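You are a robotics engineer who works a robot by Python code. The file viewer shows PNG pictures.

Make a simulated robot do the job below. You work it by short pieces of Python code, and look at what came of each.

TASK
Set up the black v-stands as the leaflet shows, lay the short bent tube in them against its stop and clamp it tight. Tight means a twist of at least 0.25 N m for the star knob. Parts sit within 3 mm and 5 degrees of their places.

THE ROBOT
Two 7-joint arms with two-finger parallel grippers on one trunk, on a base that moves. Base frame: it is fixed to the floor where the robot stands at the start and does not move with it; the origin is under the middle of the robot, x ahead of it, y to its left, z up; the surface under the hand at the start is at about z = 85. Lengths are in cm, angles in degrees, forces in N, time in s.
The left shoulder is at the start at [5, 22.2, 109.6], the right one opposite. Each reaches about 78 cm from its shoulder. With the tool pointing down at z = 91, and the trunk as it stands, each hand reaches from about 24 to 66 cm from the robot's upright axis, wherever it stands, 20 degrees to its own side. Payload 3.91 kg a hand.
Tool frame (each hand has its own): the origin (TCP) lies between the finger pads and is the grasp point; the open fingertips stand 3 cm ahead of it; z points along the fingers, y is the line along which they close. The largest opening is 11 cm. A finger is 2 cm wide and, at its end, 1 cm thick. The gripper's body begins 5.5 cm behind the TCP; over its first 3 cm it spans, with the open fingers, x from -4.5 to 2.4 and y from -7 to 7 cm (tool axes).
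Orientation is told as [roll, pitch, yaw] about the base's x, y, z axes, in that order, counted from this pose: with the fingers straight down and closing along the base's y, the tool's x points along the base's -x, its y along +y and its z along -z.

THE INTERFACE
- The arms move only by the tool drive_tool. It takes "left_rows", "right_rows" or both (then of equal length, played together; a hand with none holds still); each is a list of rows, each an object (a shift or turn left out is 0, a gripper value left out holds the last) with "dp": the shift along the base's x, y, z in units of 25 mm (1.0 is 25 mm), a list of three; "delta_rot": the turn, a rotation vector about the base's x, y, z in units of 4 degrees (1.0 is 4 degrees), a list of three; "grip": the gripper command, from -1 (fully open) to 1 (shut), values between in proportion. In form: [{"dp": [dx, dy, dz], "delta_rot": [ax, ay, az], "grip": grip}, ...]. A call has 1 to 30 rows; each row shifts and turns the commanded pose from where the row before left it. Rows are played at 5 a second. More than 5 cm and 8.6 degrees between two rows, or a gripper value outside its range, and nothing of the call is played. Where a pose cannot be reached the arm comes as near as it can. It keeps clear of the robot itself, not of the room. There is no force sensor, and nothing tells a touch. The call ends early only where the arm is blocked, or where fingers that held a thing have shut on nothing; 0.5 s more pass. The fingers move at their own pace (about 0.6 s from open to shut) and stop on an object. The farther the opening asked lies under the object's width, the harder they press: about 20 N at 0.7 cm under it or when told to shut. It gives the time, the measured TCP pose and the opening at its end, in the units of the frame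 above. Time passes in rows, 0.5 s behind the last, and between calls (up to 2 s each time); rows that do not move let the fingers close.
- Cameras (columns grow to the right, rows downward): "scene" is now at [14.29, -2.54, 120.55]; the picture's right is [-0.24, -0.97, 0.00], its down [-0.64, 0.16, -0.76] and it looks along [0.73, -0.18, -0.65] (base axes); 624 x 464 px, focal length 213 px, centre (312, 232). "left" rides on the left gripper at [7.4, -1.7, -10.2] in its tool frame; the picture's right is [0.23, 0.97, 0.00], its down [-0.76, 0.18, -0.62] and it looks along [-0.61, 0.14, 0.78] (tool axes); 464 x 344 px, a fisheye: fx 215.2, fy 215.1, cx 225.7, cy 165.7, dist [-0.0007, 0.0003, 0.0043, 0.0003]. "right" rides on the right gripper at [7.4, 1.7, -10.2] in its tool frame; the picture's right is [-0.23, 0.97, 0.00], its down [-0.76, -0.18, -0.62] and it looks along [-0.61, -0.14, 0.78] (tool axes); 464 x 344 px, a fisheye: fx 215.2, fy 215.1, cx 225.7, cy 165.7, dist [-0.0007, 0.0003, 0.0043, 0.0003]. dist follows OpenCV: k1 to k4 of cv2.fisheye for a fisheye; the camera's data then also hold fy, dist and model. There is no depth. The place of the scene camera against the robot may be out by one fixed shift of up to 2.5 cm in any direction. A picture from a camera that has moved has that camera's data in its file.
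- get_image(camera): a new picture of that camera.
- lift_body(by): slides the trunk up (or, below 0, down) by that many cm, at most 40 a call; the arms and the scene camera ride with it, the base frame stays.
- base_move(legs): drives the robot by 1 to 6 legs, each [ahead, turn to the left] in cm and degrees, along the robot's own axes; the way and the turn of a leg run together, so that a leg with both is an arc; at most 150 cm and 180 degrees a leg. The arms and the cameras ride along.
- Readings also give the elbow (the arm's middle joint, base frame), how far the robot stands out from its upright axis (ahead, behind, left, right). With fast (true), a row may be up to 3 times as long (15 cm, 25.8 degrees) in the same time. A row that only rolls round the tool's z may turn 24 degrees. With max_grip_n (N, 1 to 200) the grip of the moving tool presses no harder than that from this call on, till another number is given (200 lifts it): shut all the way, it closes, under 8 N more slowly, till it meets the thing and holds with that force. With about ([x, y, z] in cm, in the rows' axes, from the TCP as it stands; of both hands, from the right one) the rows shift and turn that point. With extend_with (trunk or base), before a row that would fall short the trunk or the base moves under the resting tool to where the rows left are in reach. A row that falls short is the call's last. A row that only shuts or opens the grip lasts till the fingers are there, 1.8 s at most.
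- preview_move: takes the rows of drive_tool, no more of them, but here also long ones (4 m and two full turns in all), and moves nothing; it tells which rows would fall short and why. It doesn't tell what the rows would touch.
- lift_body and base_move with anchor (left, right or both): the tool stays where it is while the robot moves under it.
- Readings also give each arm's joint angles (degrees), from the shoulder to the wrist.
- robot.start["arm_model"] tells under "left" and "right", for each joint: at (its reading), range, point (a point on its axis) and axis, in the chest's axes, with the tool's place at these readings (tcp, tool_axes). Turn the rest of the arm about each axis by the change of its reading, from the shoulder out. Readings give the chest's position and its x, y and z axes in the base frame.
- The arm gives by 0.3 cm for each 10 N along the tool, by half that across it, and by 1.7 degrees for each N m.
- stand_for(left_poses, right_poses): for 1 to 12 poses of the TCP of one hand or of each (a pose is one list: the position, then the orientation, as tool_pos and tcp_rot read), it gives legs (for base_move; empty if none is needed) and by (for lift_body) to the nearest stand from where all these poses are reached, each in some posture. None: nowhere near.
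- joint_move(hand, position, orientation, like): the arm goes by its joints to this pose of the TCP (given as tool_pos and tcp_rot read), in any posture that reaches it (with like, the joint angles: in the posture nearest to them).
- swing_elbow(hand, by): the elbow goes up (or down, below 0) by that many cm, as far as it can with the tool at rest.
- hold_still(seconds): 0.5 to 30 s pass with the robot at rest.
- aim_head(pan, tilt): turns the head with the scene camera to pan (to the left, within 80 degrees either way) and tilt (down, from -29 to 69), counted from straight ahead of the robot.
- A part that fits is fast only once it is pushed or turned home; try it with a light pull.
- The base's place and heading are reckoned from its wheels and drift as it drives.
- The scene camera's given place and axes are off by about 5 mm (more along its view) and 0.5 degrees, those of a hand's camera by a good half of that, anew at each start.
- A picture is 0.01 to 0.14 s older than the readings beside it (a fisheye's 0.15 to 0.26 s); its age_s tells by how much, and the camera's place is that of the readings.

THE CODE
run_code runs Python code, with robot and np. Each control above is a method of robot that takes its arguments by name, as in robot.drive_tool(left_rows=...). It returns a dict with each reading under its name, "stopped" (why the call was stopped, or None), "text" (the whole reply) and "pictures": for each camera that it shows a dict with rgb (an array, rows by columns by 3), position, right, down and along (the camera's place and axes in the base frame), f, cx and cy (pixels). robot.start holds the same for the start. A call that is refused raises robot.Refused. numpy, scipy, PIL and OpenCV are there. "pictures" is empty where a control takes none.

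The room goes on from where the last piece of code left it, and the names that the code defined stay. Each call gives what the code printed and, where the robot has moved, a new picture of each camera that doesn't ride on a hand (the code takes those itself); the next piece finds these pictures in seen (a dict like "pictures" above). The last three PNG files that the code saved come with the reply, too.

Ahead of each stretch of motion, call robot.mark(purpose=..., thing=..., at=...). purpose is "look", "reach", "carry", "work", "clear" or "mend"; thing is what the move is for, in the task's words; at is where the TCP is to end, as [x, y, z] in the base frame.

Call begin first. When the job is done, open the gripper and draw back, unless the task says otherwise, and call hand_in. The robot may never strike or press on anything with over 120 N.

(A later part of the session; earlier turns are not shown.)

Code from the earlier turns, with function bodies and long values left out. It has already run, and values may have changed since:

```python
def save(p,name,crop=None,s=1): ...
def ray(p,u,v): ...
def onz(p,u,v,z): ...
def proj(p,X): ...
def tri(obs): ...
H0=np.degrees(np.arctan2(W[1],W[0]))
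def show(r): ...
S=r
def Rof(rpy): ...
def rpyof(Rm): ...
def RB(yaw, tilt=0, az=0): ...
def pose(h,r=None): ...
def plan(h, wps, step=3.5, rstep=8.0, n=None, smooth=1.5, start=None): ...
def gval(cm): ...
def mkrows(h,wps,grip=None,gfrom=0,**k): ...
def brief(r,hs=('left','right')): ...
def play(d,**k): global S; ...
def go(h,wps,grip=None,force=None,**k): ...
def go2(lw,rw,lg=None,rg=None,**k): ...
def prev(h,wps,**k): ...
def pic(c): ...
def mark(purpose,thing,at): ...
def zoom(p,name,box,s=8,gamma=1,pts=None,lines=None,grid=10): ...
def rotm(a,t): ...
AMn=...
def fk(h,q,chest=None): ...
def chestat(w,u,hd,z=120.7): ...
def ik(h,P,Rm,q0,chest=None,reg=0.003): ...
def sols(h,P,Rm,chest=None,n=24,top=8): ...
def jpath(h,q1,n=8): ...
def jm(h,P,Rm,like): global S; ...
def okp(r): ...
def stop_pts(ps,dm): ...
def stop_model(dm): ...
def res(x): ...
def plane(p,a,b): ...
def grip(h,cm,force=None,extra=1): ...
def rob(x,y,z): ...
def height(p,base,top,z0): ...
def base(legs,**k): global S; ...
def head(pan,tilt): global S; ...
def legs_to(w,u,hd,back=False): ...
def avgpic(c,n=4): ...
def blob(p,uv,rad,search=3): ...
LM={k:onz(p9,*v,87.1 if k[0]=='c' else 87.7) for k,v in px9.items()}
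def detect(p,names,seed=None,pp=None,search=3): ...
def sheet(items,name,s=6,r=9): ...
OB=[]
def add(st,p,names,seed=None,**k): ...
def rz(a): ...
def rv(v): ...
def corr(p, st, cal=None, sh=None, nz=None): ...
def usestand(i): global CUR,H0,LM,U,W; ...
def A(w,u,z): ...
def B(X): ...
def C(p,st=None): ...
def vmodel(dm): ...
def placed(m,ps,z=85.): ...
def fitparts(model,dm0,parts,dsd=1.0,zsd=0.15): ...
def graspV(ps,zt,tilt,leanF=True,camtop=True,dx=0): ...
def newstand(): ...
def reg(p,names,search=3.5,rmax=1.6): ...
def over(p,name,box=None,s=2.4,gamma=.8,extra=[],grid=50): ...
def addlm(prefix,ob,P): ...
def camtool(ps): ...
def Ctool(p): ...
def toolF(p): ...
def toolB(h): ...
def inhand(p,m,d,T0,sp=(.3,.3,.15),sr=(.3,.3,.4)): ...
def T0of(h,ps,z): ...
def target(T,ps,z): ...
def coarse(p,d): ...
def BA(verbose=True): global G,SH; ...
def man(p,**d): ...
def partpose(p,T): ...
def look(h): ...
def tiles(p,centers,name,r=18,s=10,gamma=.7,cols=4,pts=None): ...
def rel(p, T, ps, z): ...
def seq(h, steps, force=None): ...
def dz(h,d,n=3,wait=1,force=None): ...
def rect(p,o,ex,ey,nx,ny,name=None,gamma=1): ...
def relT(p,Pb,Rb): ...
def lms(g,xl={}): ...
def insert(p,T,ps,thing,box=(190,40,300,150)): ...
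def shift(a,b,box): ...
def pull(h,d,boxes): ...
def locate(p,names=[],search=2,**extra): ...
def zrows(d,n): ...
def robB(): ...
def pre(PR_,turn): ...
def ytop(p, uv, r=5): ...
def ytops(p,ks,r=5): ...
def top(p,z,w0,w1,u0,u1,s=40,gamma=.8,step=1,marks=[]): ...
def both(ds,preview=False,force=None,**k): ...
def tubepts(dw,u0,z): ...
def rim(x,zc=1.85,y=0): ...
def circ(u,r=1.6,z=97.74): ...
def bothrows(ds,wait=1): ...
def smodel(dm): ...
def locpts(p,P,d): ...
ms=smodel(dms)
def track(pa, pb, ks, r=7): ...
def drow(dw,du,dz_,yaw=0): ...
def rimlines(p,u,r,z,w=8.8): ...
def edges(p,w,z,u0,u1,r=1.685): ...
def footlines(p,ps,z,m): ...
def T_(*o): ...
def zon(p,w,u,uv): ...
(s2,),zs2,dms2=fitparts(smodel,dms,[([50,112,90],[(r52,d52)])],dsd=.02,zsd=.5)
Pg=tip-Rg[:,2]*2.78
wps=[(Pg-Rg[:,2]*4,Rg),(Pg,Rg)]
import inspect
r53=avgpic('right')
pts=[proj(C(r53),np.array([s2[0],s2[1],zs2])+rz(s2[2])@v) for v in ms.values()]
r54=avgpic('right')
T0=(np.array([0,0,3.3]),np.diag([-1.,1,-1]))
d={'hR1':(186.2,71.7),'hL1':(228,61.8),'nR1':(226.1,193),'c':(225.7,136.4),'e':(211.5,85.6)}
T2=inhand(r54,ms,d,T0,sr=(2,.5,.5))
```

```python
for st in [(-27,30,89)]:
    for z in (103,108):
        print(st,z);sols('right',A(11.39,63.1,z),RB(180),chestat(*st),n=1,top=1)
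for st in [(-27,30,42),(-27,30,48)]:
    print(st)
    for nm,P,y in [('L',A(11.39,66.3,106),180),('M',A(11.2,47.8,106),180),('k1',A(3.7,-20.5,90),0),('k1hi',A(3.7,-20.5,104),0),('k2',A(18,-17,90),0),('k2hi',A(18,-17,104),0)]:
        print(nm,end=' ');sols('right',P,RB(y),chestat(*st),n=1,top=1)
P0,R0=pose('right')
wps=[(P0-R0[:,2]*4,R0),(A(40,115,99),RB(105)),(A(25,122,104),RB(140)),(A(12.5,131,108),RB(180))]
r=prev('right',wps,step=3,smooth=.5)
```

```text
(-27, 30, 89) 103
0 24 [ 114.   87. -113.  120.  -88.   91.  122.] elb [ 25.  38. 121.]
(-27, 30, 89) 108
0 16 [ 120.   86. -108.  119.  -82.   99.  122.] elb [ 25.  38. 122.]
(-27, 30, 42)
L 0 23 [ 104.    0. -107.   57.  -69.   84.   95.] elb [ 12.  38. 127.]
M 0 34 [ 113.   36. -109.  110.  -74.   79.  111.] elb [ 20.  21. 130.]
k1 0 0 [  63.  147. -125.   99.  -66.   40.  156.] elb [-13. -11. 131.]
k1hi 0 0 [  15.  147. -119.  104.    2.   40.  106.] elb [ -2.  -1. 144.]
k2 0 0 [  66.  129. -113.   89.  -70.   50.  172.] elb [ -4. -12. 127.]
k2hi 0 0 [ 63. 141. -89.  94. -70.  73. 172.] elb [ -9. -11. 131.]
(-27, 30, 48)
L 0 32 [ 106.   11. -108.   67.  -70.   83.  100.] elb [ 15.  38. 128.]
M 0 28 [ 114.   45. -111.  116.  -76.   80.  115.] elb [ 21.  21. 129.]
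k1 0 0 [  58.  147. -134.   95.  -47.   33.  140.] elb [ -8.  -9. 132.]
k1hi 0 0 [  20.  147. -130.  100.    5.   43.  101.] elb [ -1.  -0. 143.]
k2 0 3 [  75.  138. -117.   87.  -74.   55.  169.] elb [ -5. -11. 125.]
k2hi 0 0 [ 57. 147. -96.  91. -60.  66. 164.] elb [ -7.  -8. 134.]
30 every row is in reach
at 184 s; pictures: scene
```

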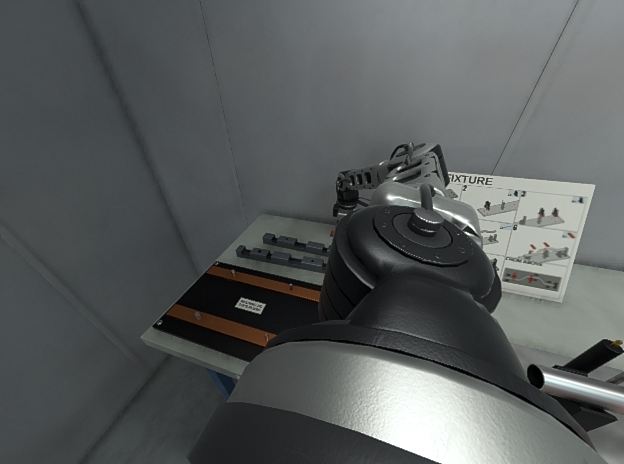

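```python
mark('carry','second orange strap',A(11.39,66.3,103))
go('right',wps,step=3,smooth=.5)
r55=avgpic('right');r55['st']=CUR
zoom(r55,'a.png',(0,0,464,344),2.5,.7,grid=50)
print(S['stands out'])
```

```text
t 194.1 stopped: None
  right B [ 12.37 130.97 108.01] rot [-0.1, 0.0, 156.4] yawB 179.8 open 2.37 q [-4.6, 132.8, -8.9, 119.3, -55.1, 59.9, 107.4] elbB [ 18.5  105.78 140.25]
[39.0, 29.3, 56.3, 51.3]
at 194 s; pictures: scene, a.png
```

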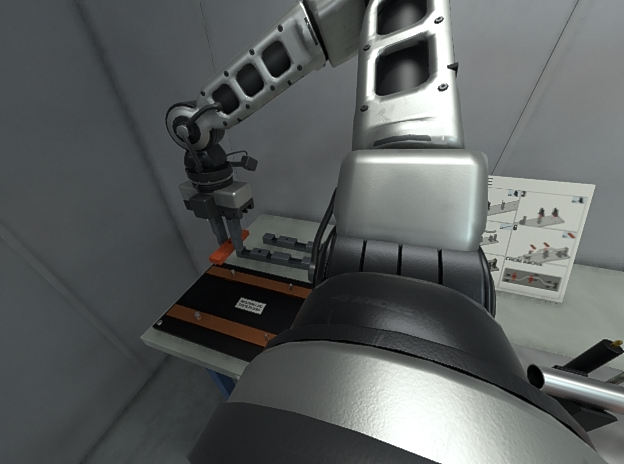

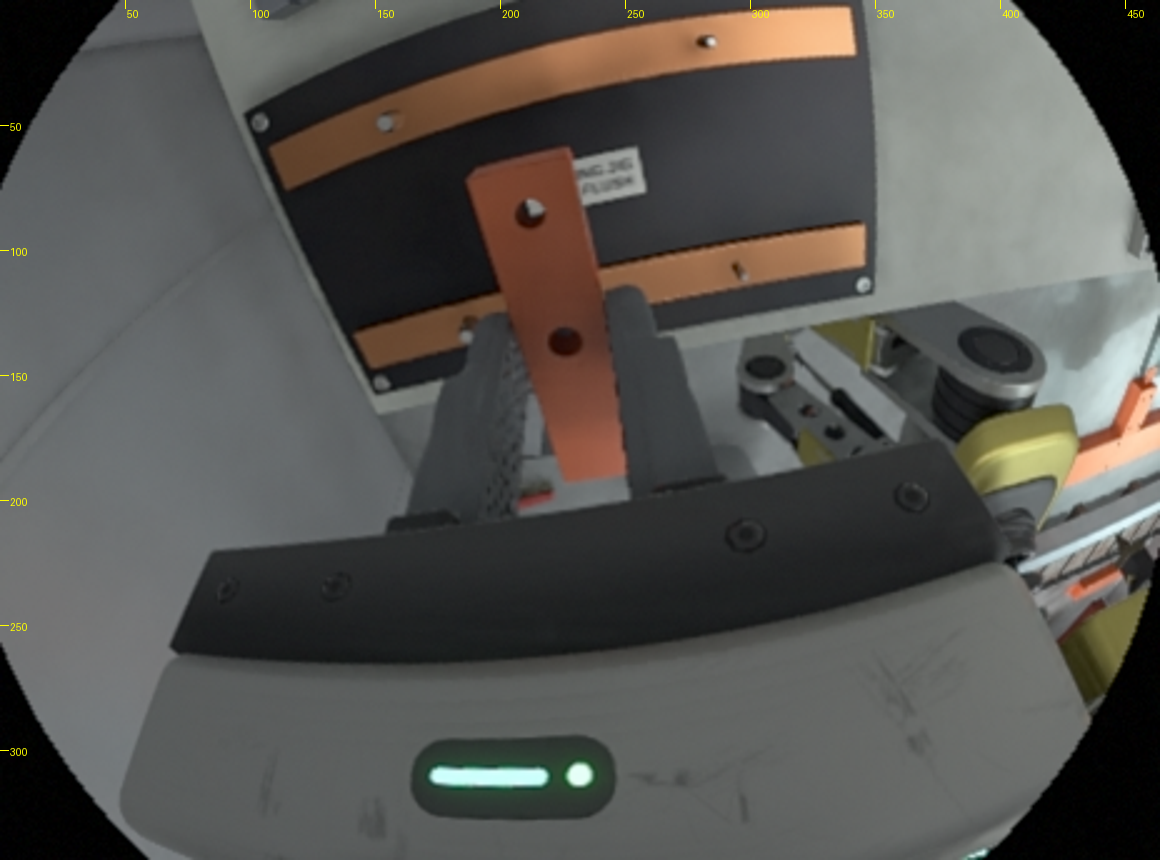

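```python
print(B([0,0,0]),H0)
L=[(k,v) for k,v in list(globals().items()) if isinstance(v,dict) and 'rgb' in v and v['rgb'].shape[1]==624]
for k,v in L:
    al=rz(-H0)@np.array(v['along']);print(k,B(v['position']).round(),round(np.degrees(np.arctan2(al[1],al[0]))),round(np.degrees(np.arcsin(-al[2]))),end=' | ')
l=avgpic('left');zoom(l,'a.png',(0,0,464,344),2,.7,grid=50)
```

```text
[-45.29  -0.67   0.  ] -23.437776928597053
p0 [-31.   3. 121.] 10 41 | p1 [-36.  11. 124.] 61 24 | p2 [-35.  -3. 117.] -27 62 | p3 [-20. -34. 134.] 17 28 | p4 [-20. -34. 134.] 17 28 | p4c [-20. -34. 134.] 17 28 | p5 [-20. -34. 134.] 17 28 | p5b [-20. -34. 134.] 17 28 | p5c [-20. -34. 134.] 17 28 | p6 [-20. -34. 134.] 17 28 | p7 [-20. -34. 134.] 17 28 | p9 [-12.  38. 132.] 0 38 | q9 [-71.  29. 132.] 24 38 | p10 [-15.  32. 131.] -20 42 | p11 [-15.  32. 131.] -20 42 | p14 [-15.  46. 130.] 33 52 | p15 [-15.  46. 130.] 33 52 | p17 [-15.  46. 130.] 33 52 | p19 [-15.  46. 130.] 33 52 | p20 [-14.  37. 130.] 0 48 | p21 [-14.  37. 130.] 0 48 | q [-72.  29. 128.] 18 52 | p23 [-13.  37. 130.] 0 48 | p24 [-14.  37. 130.] 0 48 | p25 [-13.  37. 130.] 0 48 | p26 [-14.  37. 130.] 0 48 | p27 [-13.  37. 130.] 0 48 | p30 [-14.  37. 130.] 0 48 | p31 [-14.  37. 130.] 0 48 | p32 [-13.  39. 129.] -6 52 | p33 [-13.  39. 129.] -6 52 | p34 [-13.  39. 129.] -6 52 | p39 [-13.  39. 129.] -6 52 | p40 [-13.  39. 129.] -6 52 | p41 [-13.  39. 129.] -6 52 | p42 [-13.  39. 129.] -6 52 | p44 [-13.  39. 129.] -6 52 | p47 [-13.  39. 129.] -6 52 | p48 [-13.  39. 129.] -6 52 | p49 [-13.  39. 129.] -6 52 | p50 [-13.  39. 129.] -6 52 | p51 [-15. 105. 132.] 17 35 | p52 [-15. 105. 132.] 17 35 |
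at 194 s; pictures: a.png
```

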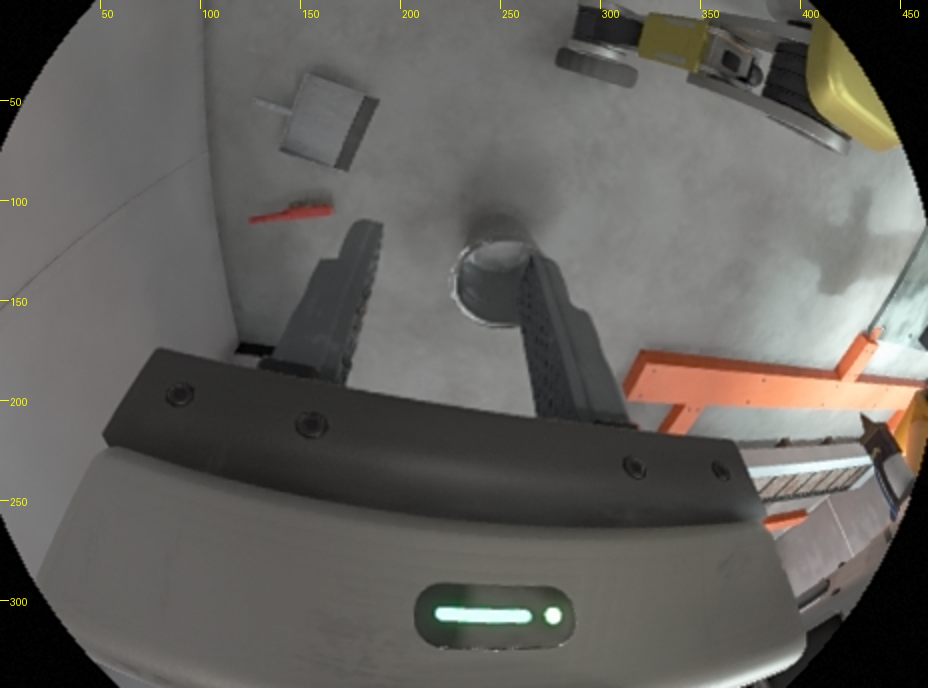

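```python
base([[-68,0]])
head(-45,42)
newstand()
p56=avgpic('scene');p56['st']=CUR
r56=avgpic('right');r56['st']=CUR
over(p56,'a.png',s=2)
over(r56,'b.png',s=2.6)
```

```text
base [-26.86  29.31   0.  ] 88.9 [39.1, 29.3, 56.3, 51.3]
t 197.9 stopped: None
  left B [-52.76  60.41 111.07] rot [-0.8, 0.0, 151.7] yawB 175.1 open 4.96 q [105.2, 73.2, -84.2, 132.0, -73.5, 101.6, -33.3] elbB [-76.76  45.15 123.71]
  right B [ 11.83  62.2  107.9 ] rot [0.0, 0.0, 156.8] yawB 180.2 open 2.37 q [-4.7, 132.7, -8.8, 119.2, -55.1, 60.1, 107.0] elbB [ 17.62  37.17 140.08]
at 199 s; pictures: scene, a.png, b.png
```

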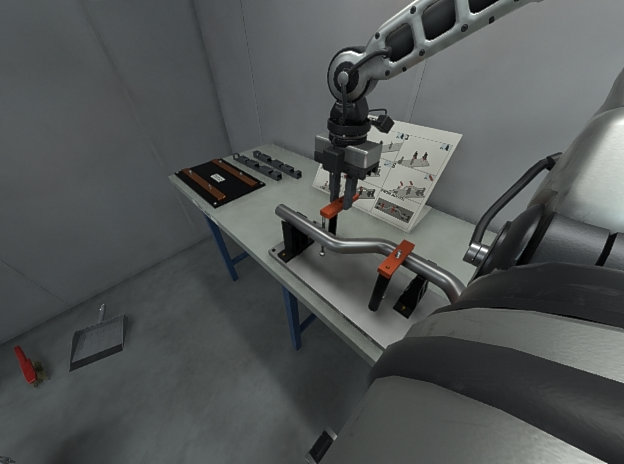

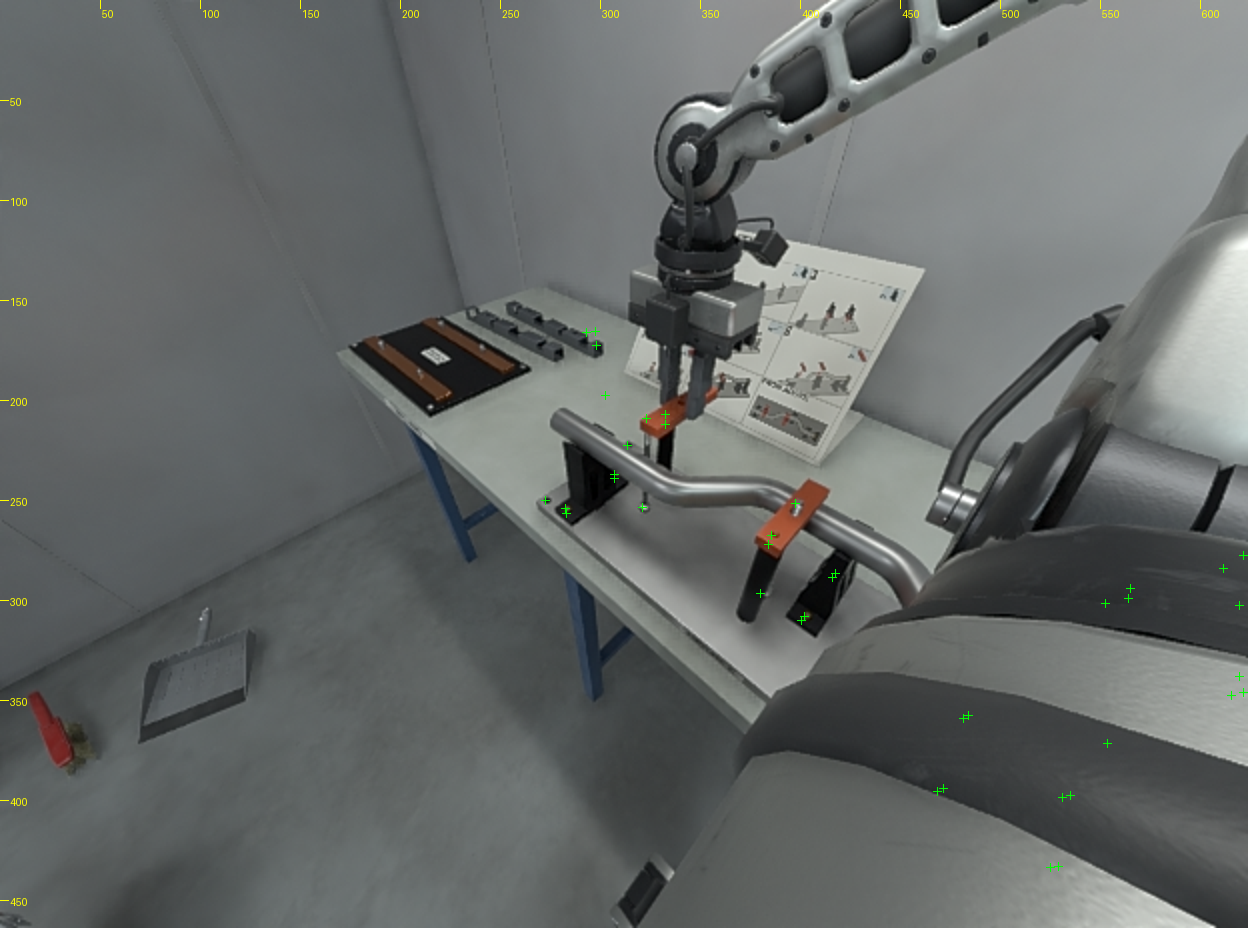

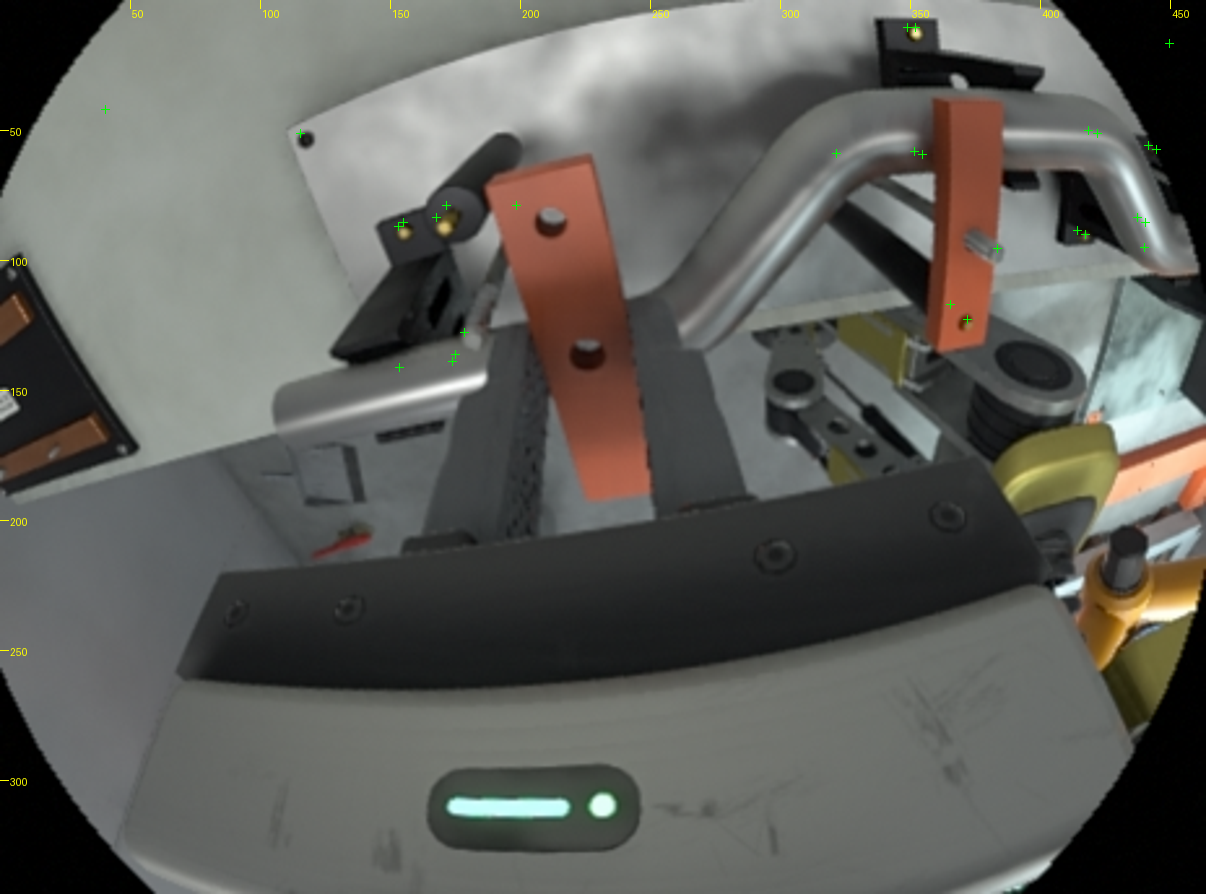

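```python
zoom(r56,'a.png',(100,40,260,150),8,.8,grid=10)
zoom(r56,'b.png',(330,0,450,140),7,.8,grid=10)
zoom(p56,'c.png',(260,190,430,320),7,.7,grid=10)
```

```text
at 199 s; pictures: a.png, b.png, c.png
```

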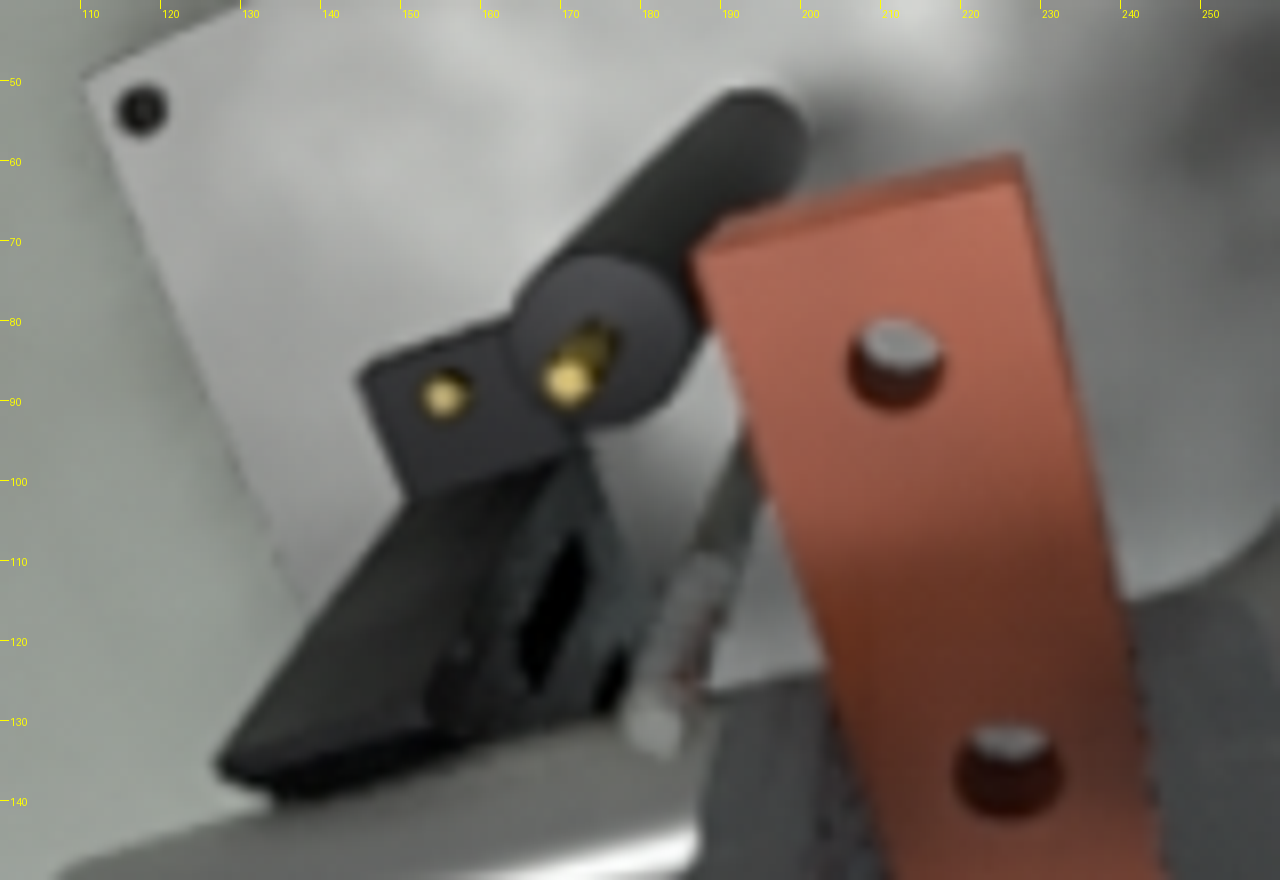

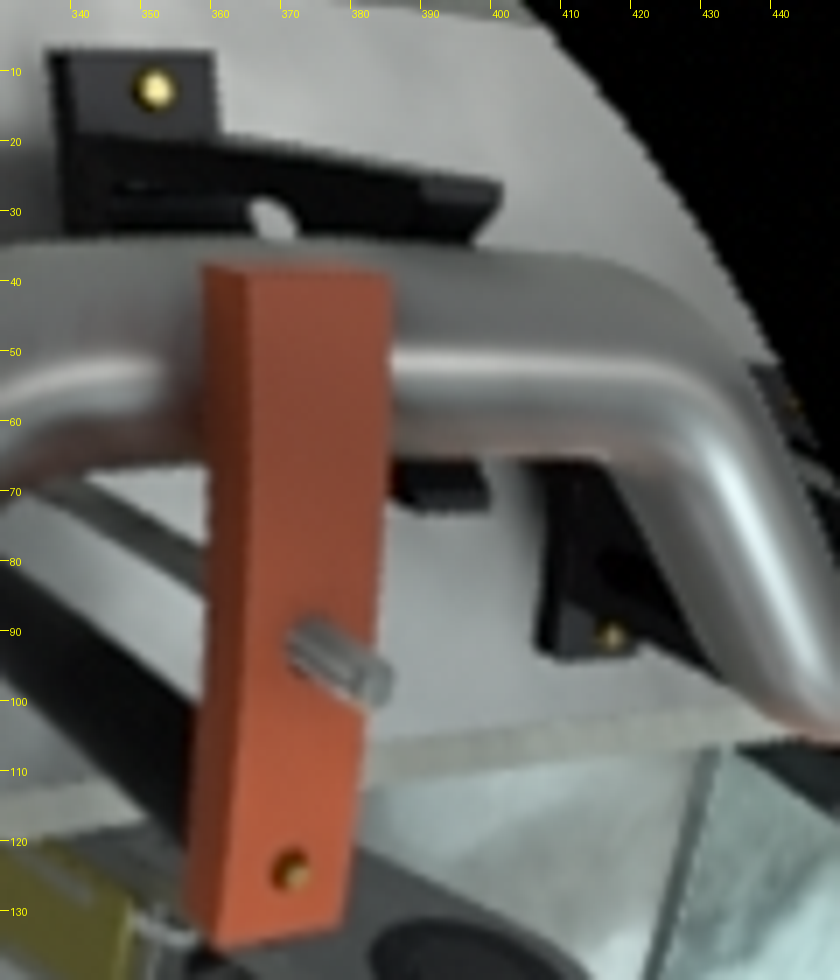

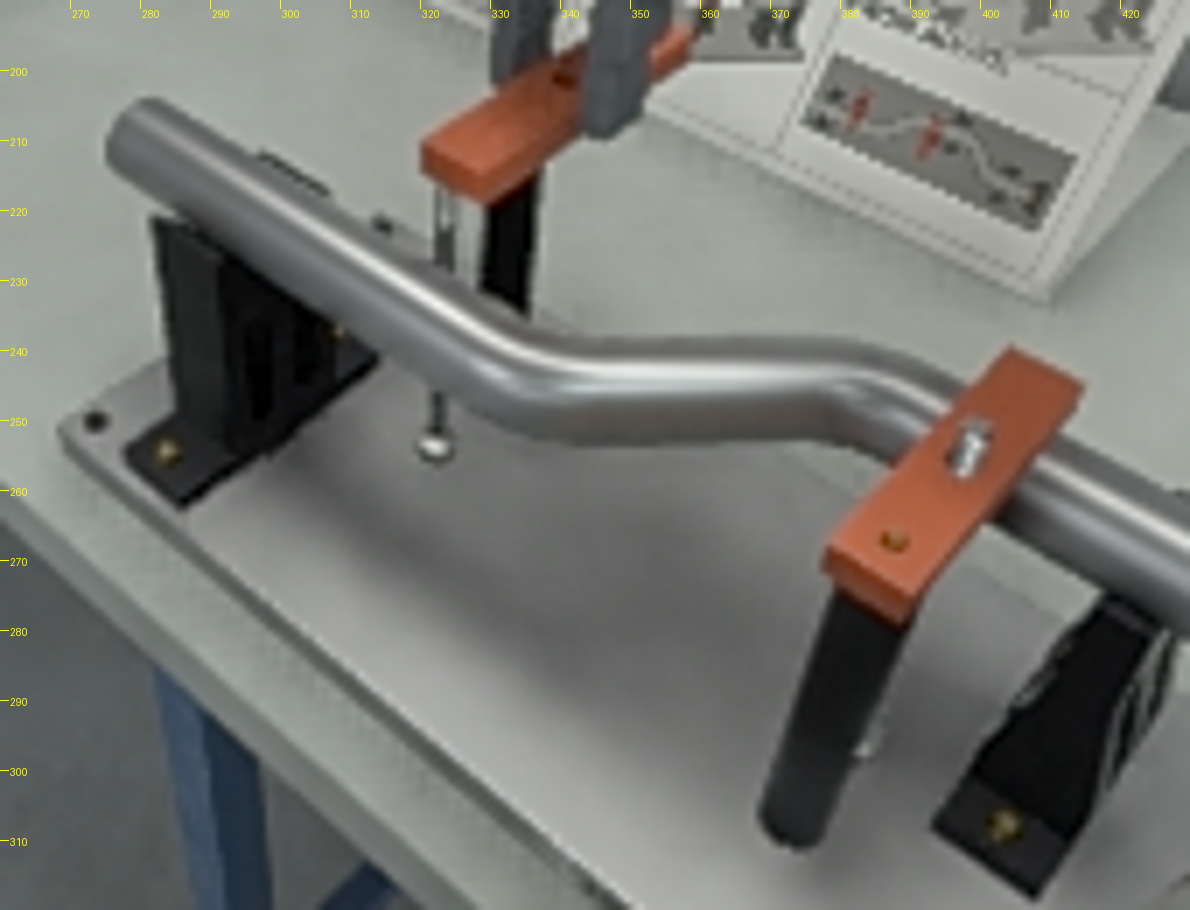

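```python
d=dict(cBL=(117.7,53.8),Lbt=(155.4,89.5),pinL=(170.9,87.6),postL=(175.5,82.5),studL=(181.4,131.0),Mbt=(352.3,12.6),studM=(383.7,98.0),pinM=(372.3,125.1),Rft=(417.6,90.8))
coarse(r56,d);man(r56,**d)
man(p56,cFL=(273.7,250.1),cBL=(314.6,222),Lft=(283.8,254.1),Mft=(403.4,307.2),studM=(399,251.6),pinM=(387.8,266.8),nutL=(322.1,253.4))
BA(False)
for p,dd in [(o[1],o[2]) for o in OB[-2:]]: print({k:(v-proj(C(p),LM[k])).round(1).tolist() for k,v in dd.items()})
for k in ['studL','pinL','postL','studM','pinM']: print(k,LM[k])
T2=inhand(r56,ms,{'hR1':(186.3,71.8),'hL1':(228.2,62),'c':(226,136.4),'e':(211.9,85.5),'nR1':(226.2,193)},T0,sr=(2,.5,.5));print(T2)
print(toolF(r56),toolB('right'),partpose(r56,T2))
P,Rm=toolF(r56);pts=[proj(C(p56),P+Rm@(T2[0]+T2[1]@v)) for v in ms.values()]
zoom(p56,'a.png',(305,180,375,230),16,.7,pts=pts)
```

```text
stand [ 41.83 -17.62 -23.09] rms [0.44, 0.23, 0.88, 0.62, 0.64, 0.53, 0.65, 0.81] nz [-0.16  0.11 -0.09 -0.13 -0.09  0.01]
{'cBL': [0.2, 0.1], 'Lbt': [-0.1, -0.0], 'pinL': [-0.2, 0.2], 'postL': [0.9, -0.2], 'studL': [-0.6, -0.0], 'Mbt': [-0.1, 0.2], 'studM': [-0.0, -0.1], 'pinM': [-0.1, 0.2], 'Rft': [0.0, -0.3]}
{'cFL': [0.1, 0.2], 'cBL': [0.1, -0.5], 'Lft': [0.2, -0.1], 'Mft': [-0.1, -0.2], 'studM': [-0.4, 0.6], 'pinM': [0.3, -0.2], 'nutL': [-0.2, -0.1]}
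studL [ 11.41  66.33 102.15]
pinL [ 14.99  66.33 100.82]
postL [14.99 66.33 99.43]
studM [ 11.19  47.84 102.15]
pinM [  7.59  47.84 100.82]
inhand corr [ 0.02 -0.03  0.01  0.67  0.32 -0.11] res [ 0.3  0.2 -0.4 -0.1  0.1  0.1  0.1 -0.2 -0.1  0.1]
(array([-0.02, -0.03,  3.29]), array([[-1.  , -0.  , -0.01],
       [-0.  ,  1.  , -0.01],
       [ 0.01, -0.01, -1.  ]]))
(array([ 12.05,  62.32, 107.89]), array([[ 1., -0.,  0.],
       [-0., -1.,  0.],
       [ 0., -0., -1.]])) (array([ 12.03,  62.24, 108.  ]), array([[ 0.36,  0.93, -0.06],
       [ 0.93, -0.36,  0.03],
       [ 0.01, -0.07, -1.  ]])) (array([ 12.03,  62.35, 104.6 ]), array([  0.67,   0.33, 179.67]))
at 199 s; pictures: a.png
```

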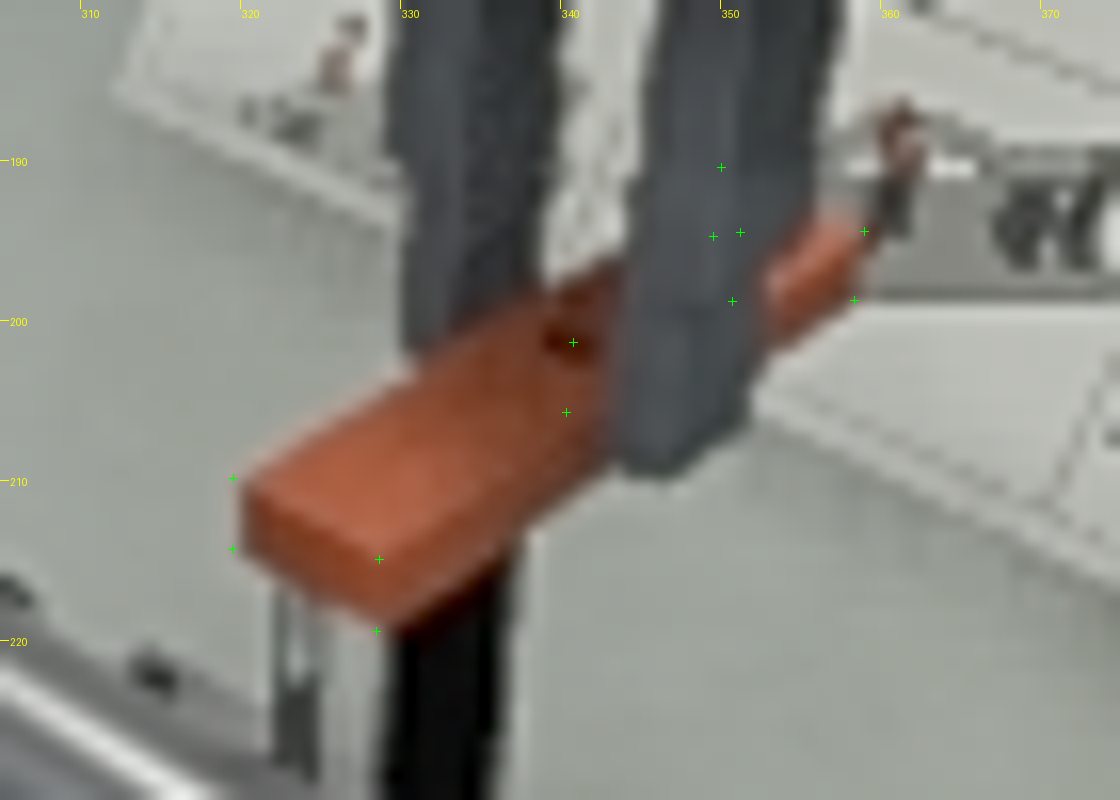

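```python
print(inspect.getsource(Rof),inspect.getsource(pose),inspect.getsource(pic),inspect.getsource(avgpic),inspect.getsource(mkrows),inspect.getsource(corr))
import types
used=set()
def walk(c):
    used.update(c.co_names)
    for k in c.co_consts:
        if isinstance(k,types.CodeType): walk(k)
for k,v in list(globals().items()):
    if isinstance(v,types.FunctionType) and v.__globals__ is globals(): walk(v.__code__)
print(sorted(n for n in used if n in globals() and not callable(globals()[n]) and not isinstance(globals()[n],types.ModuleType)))
```

```text
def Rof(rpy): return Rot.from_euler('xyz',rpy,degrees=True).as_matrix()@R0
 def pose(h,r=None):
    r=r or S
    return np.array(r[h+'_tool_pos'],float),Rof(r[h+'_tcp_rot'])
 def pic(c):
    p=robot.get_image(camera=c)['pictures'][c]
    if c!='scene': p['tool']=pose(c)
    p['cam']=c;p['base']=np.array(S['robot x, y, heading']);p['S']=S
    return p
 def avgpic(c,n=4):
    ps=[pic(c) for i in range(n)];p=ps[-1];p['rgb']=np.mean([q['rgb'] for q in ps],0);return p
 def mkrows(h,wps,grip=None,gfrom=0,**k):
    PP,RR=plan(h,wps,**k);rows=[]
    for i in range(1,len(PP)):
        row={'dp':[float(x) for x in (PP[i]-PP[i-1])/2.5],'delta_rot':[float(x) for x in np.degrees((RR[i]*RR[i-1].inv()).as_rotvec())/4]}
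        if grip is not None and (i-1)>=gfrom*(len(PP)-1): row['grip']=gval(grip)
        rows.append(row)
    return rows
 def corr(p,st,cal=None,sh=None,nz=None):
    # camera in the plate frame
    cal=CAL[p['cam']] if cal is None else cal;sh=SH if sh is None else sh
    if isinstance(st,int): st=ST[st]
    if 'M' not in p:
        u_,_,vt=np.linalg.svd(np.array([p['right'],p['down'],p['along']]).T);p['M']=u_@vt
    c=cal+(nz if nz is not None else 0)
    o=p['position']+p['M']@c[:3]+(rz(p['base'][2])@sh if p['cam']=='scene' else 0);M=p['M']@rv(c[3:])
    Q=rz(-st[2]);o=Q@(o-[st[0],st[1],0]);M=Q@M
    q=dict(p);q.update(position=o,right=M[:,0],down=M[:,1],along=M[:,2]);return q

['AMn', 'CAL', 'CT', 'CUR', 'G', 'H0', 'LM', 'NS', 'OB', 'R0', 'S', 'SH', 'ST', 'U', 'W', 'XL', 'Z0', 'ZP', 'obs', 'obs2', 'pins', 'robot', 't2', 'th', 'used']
at 199 s; pictures: none, as the robot has not moved
```

```python
R0=np.diag([-1.,1,-1])
r56['tool']=pose('right',r56['S']);print(toolB('right'))
ZS=LM['studL'][2];ZB=LM['postL'][2]
psL=[LM['studL'][0],LM['studL'][1],180]
Pt,Rt=rel(r56,T2,psL,ZS+.6)
print(B(Pt),rpyof(Rt))
mark('carry','second orange strap',Pt-[0,0,3.3])
go('right',[(Pt+[0,0,.8],Rt),(Pt,Rt)],step=1.2,smooth=.4)
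r57=avgpic('right');r57['st']=CUR
p57=avgpic('scene');p57['st']=CUR;p57['nz']=p56['nz']
zoom(r57,'a.png',(130,30,290,160),7,.7,grid=10)
zoom(r57,'b.png',(330,0,464,140),7,.8,grid=10)
zoom(p57,'c.png',(295,180,365,230),16,.7,pts=[proj(C(p57),LM[k]) for k in ('studL','pinL')])
```

```text
(array([ 12.03,  62.24, 108.  ]), array([[ 1., -0.,  0.],
       [-0., -1.,  0.],
       [ 0.,  0., -1.]]))
[ 11.42  66.18 106.15] [ -0.67  -0.33 157.13]
t 200.8 stopped: None
  right B [ 11.49  66.23 106.08] rot [-1.0, -0.5, 157.3] yawB 180.4 open 2.37 q [-17.0, 133.3, -0.8, 112.9, -54.9, 56.7, 107.4] elbB [ 17.65  41.44 139.38]
at 201 s; pictures: scene, a.png, b.png, c.png
```

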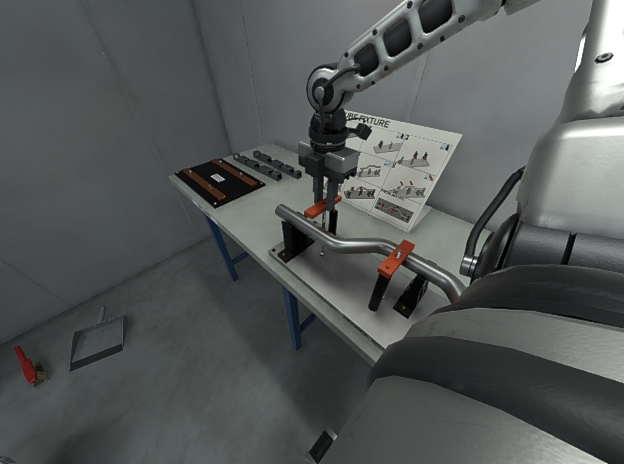

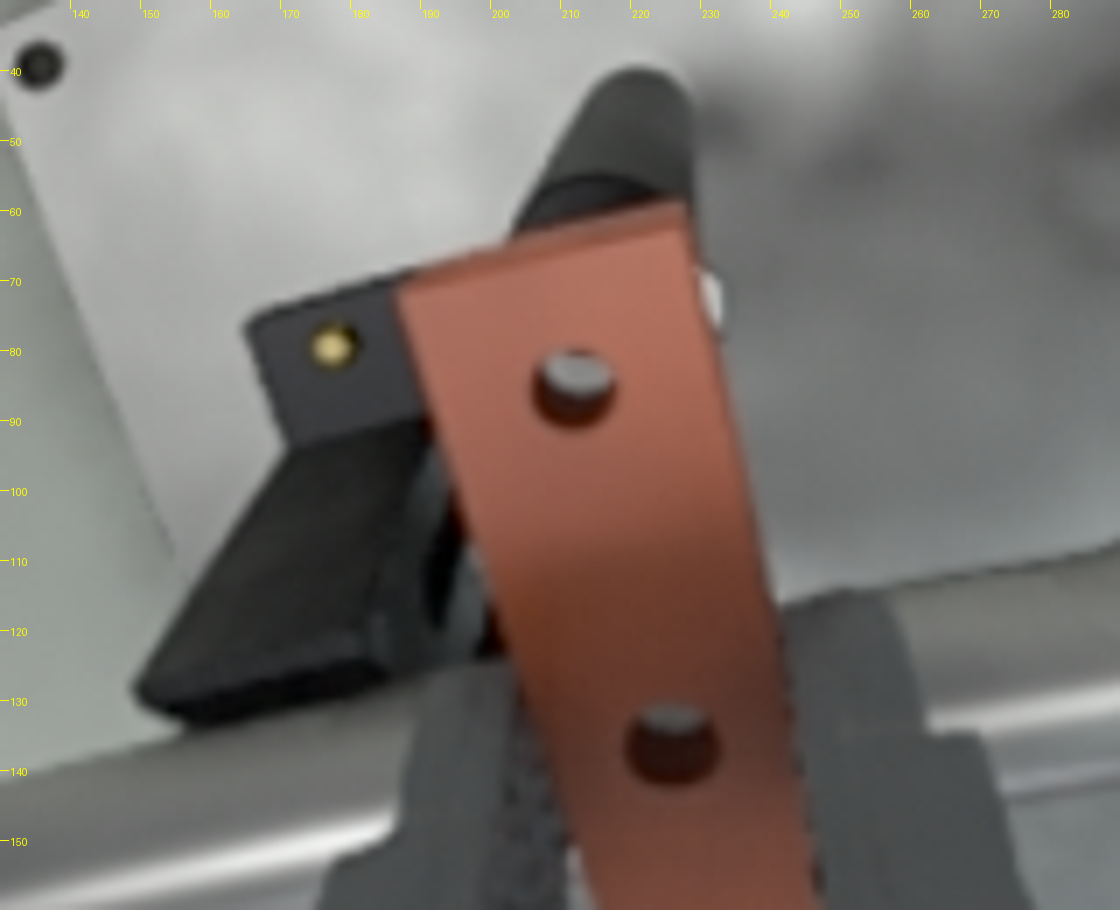

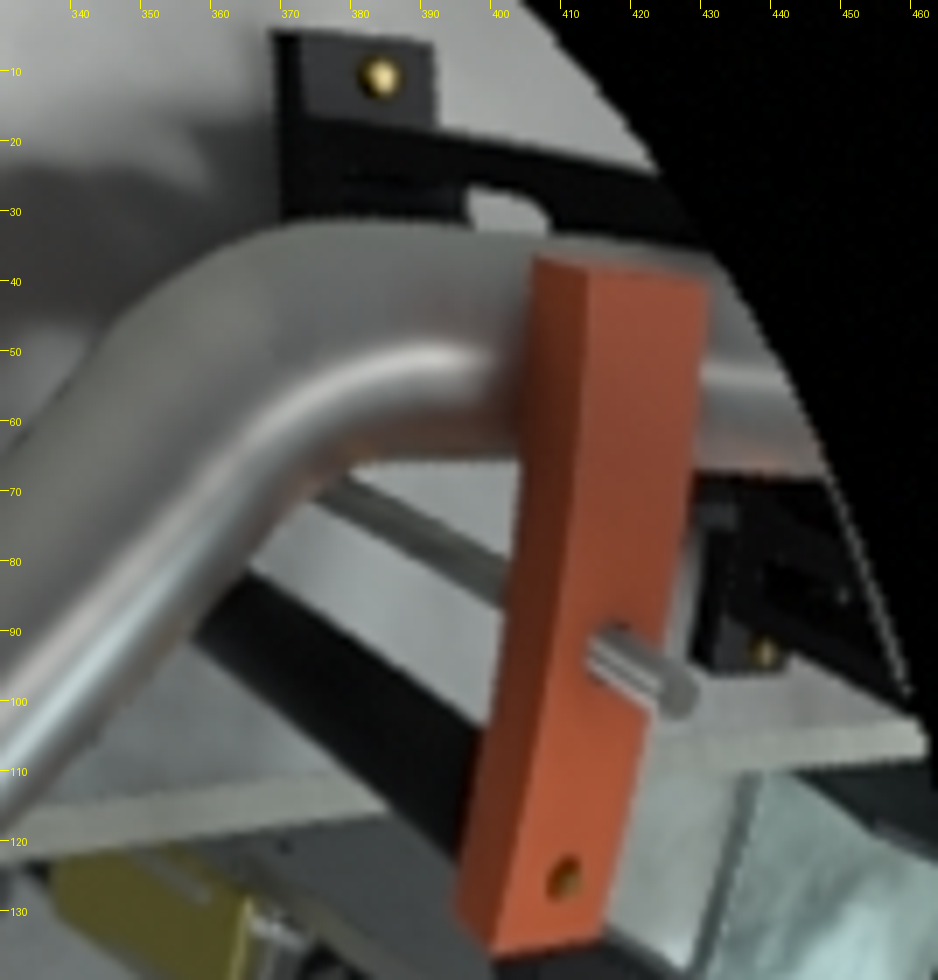

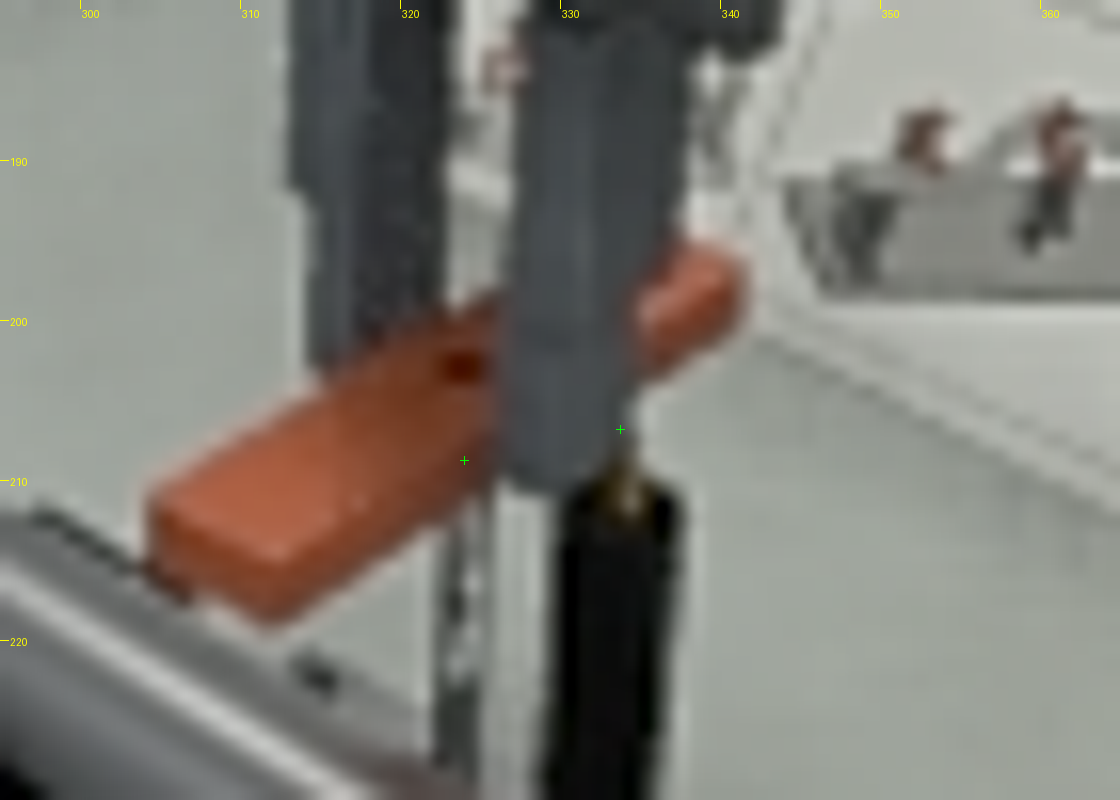

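```python
locate(r57,[],cBL=(135.7,39.3),Lbt=(177.3,79.4),Mbt=(384.8,10.9),studM=(427.1,99.7),pinM=(411.6,126.0),Rft=(439.6,93.0))
print(partpose(r57,T2),psL)
q_=C(p57);print(onz(q_,(323.9,202.9),partpose(r57,T2)[0][2]+1.1), proj(q_,LM['studL']*[1,1,0]+[0,0,99.5]))
Pt,Rt=rel(r57,T2,psL,ZB+1.7);print(B(Pt)-toolB('right')[0],rpyof(Rt))
```

```text
nz [-0.01 -0.03 -0.04  0.04 -0.05  0.02] {'cBL': [0.1, 0.1], 'Lbt': [-0.4, -0.1], 'Mbt': [0.1, 0.3], 'studM': [-0.1, 0.1], 'pinM': [0.1, -0.1], 'Rft': [0.1, -0.3]}
(array([ 11.36,  66.27, 102.79]), array([  -0.31,    0.01, -179.82])) [np.float64(11.406105679338273), np.float64(66.32969127661721), 180]
Traceback (most recent call last):
  File "code124", line 3, in <module>
    q_=C(p57);print(onz(q_,(323.9,202.9),partpose(r57,T2)[0][2]+1.1), proj(q_,LM['studL']*[1,1,0]+[0,0,99.5]))
                    ~~~^^^^^^^^^^^^^^^^^^^^^^^^^^^^^^^^^^^^^^^^^^^^^
TypeError: onz() missing 1 required positional argument: 'z'
at 201 s; pictures: none, as the robot has not moved
```

```python
print(onz(q_,323.9,202.9,103.89))
play({'right':[drow(.04,.06,-.3,-.1),drow(0,0,-.25),drow(0,0,-.3),drow(0,0,-.4),drow(0,0,-.4)]})
r58=avgpic('right');r58['st']=CUR
p58=avgpic('scene');p58['st']=CUR;p58['nz']=p56['nz']
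zoom(r58,'a.png',(120,20,280,150),7,.7,grid=10)
zoom(r58,'b.png',(330,0,464,140),7,.8,grid=10)
zoom(p58,'c.png',(295,180,365,230),16,.7,pts=[proj(C(p58),LM[k]) for k in ('studL','pinL')])
```

```text
[ 11.2   66.26 103.89]
t 202.9 stopped: None
  right B [ 11.41  66.31 104.57] rot [-0.7, -0.3, 157.1] yawB 180.2 open 2.37 q [-19.8, 133.2, -0.8, 113.0, -56.1, 54.3, 108.3] elbB [ 17.51  42.53 139.17]
at 203 s; pictures: scene, a.png, b.png, c.png
```

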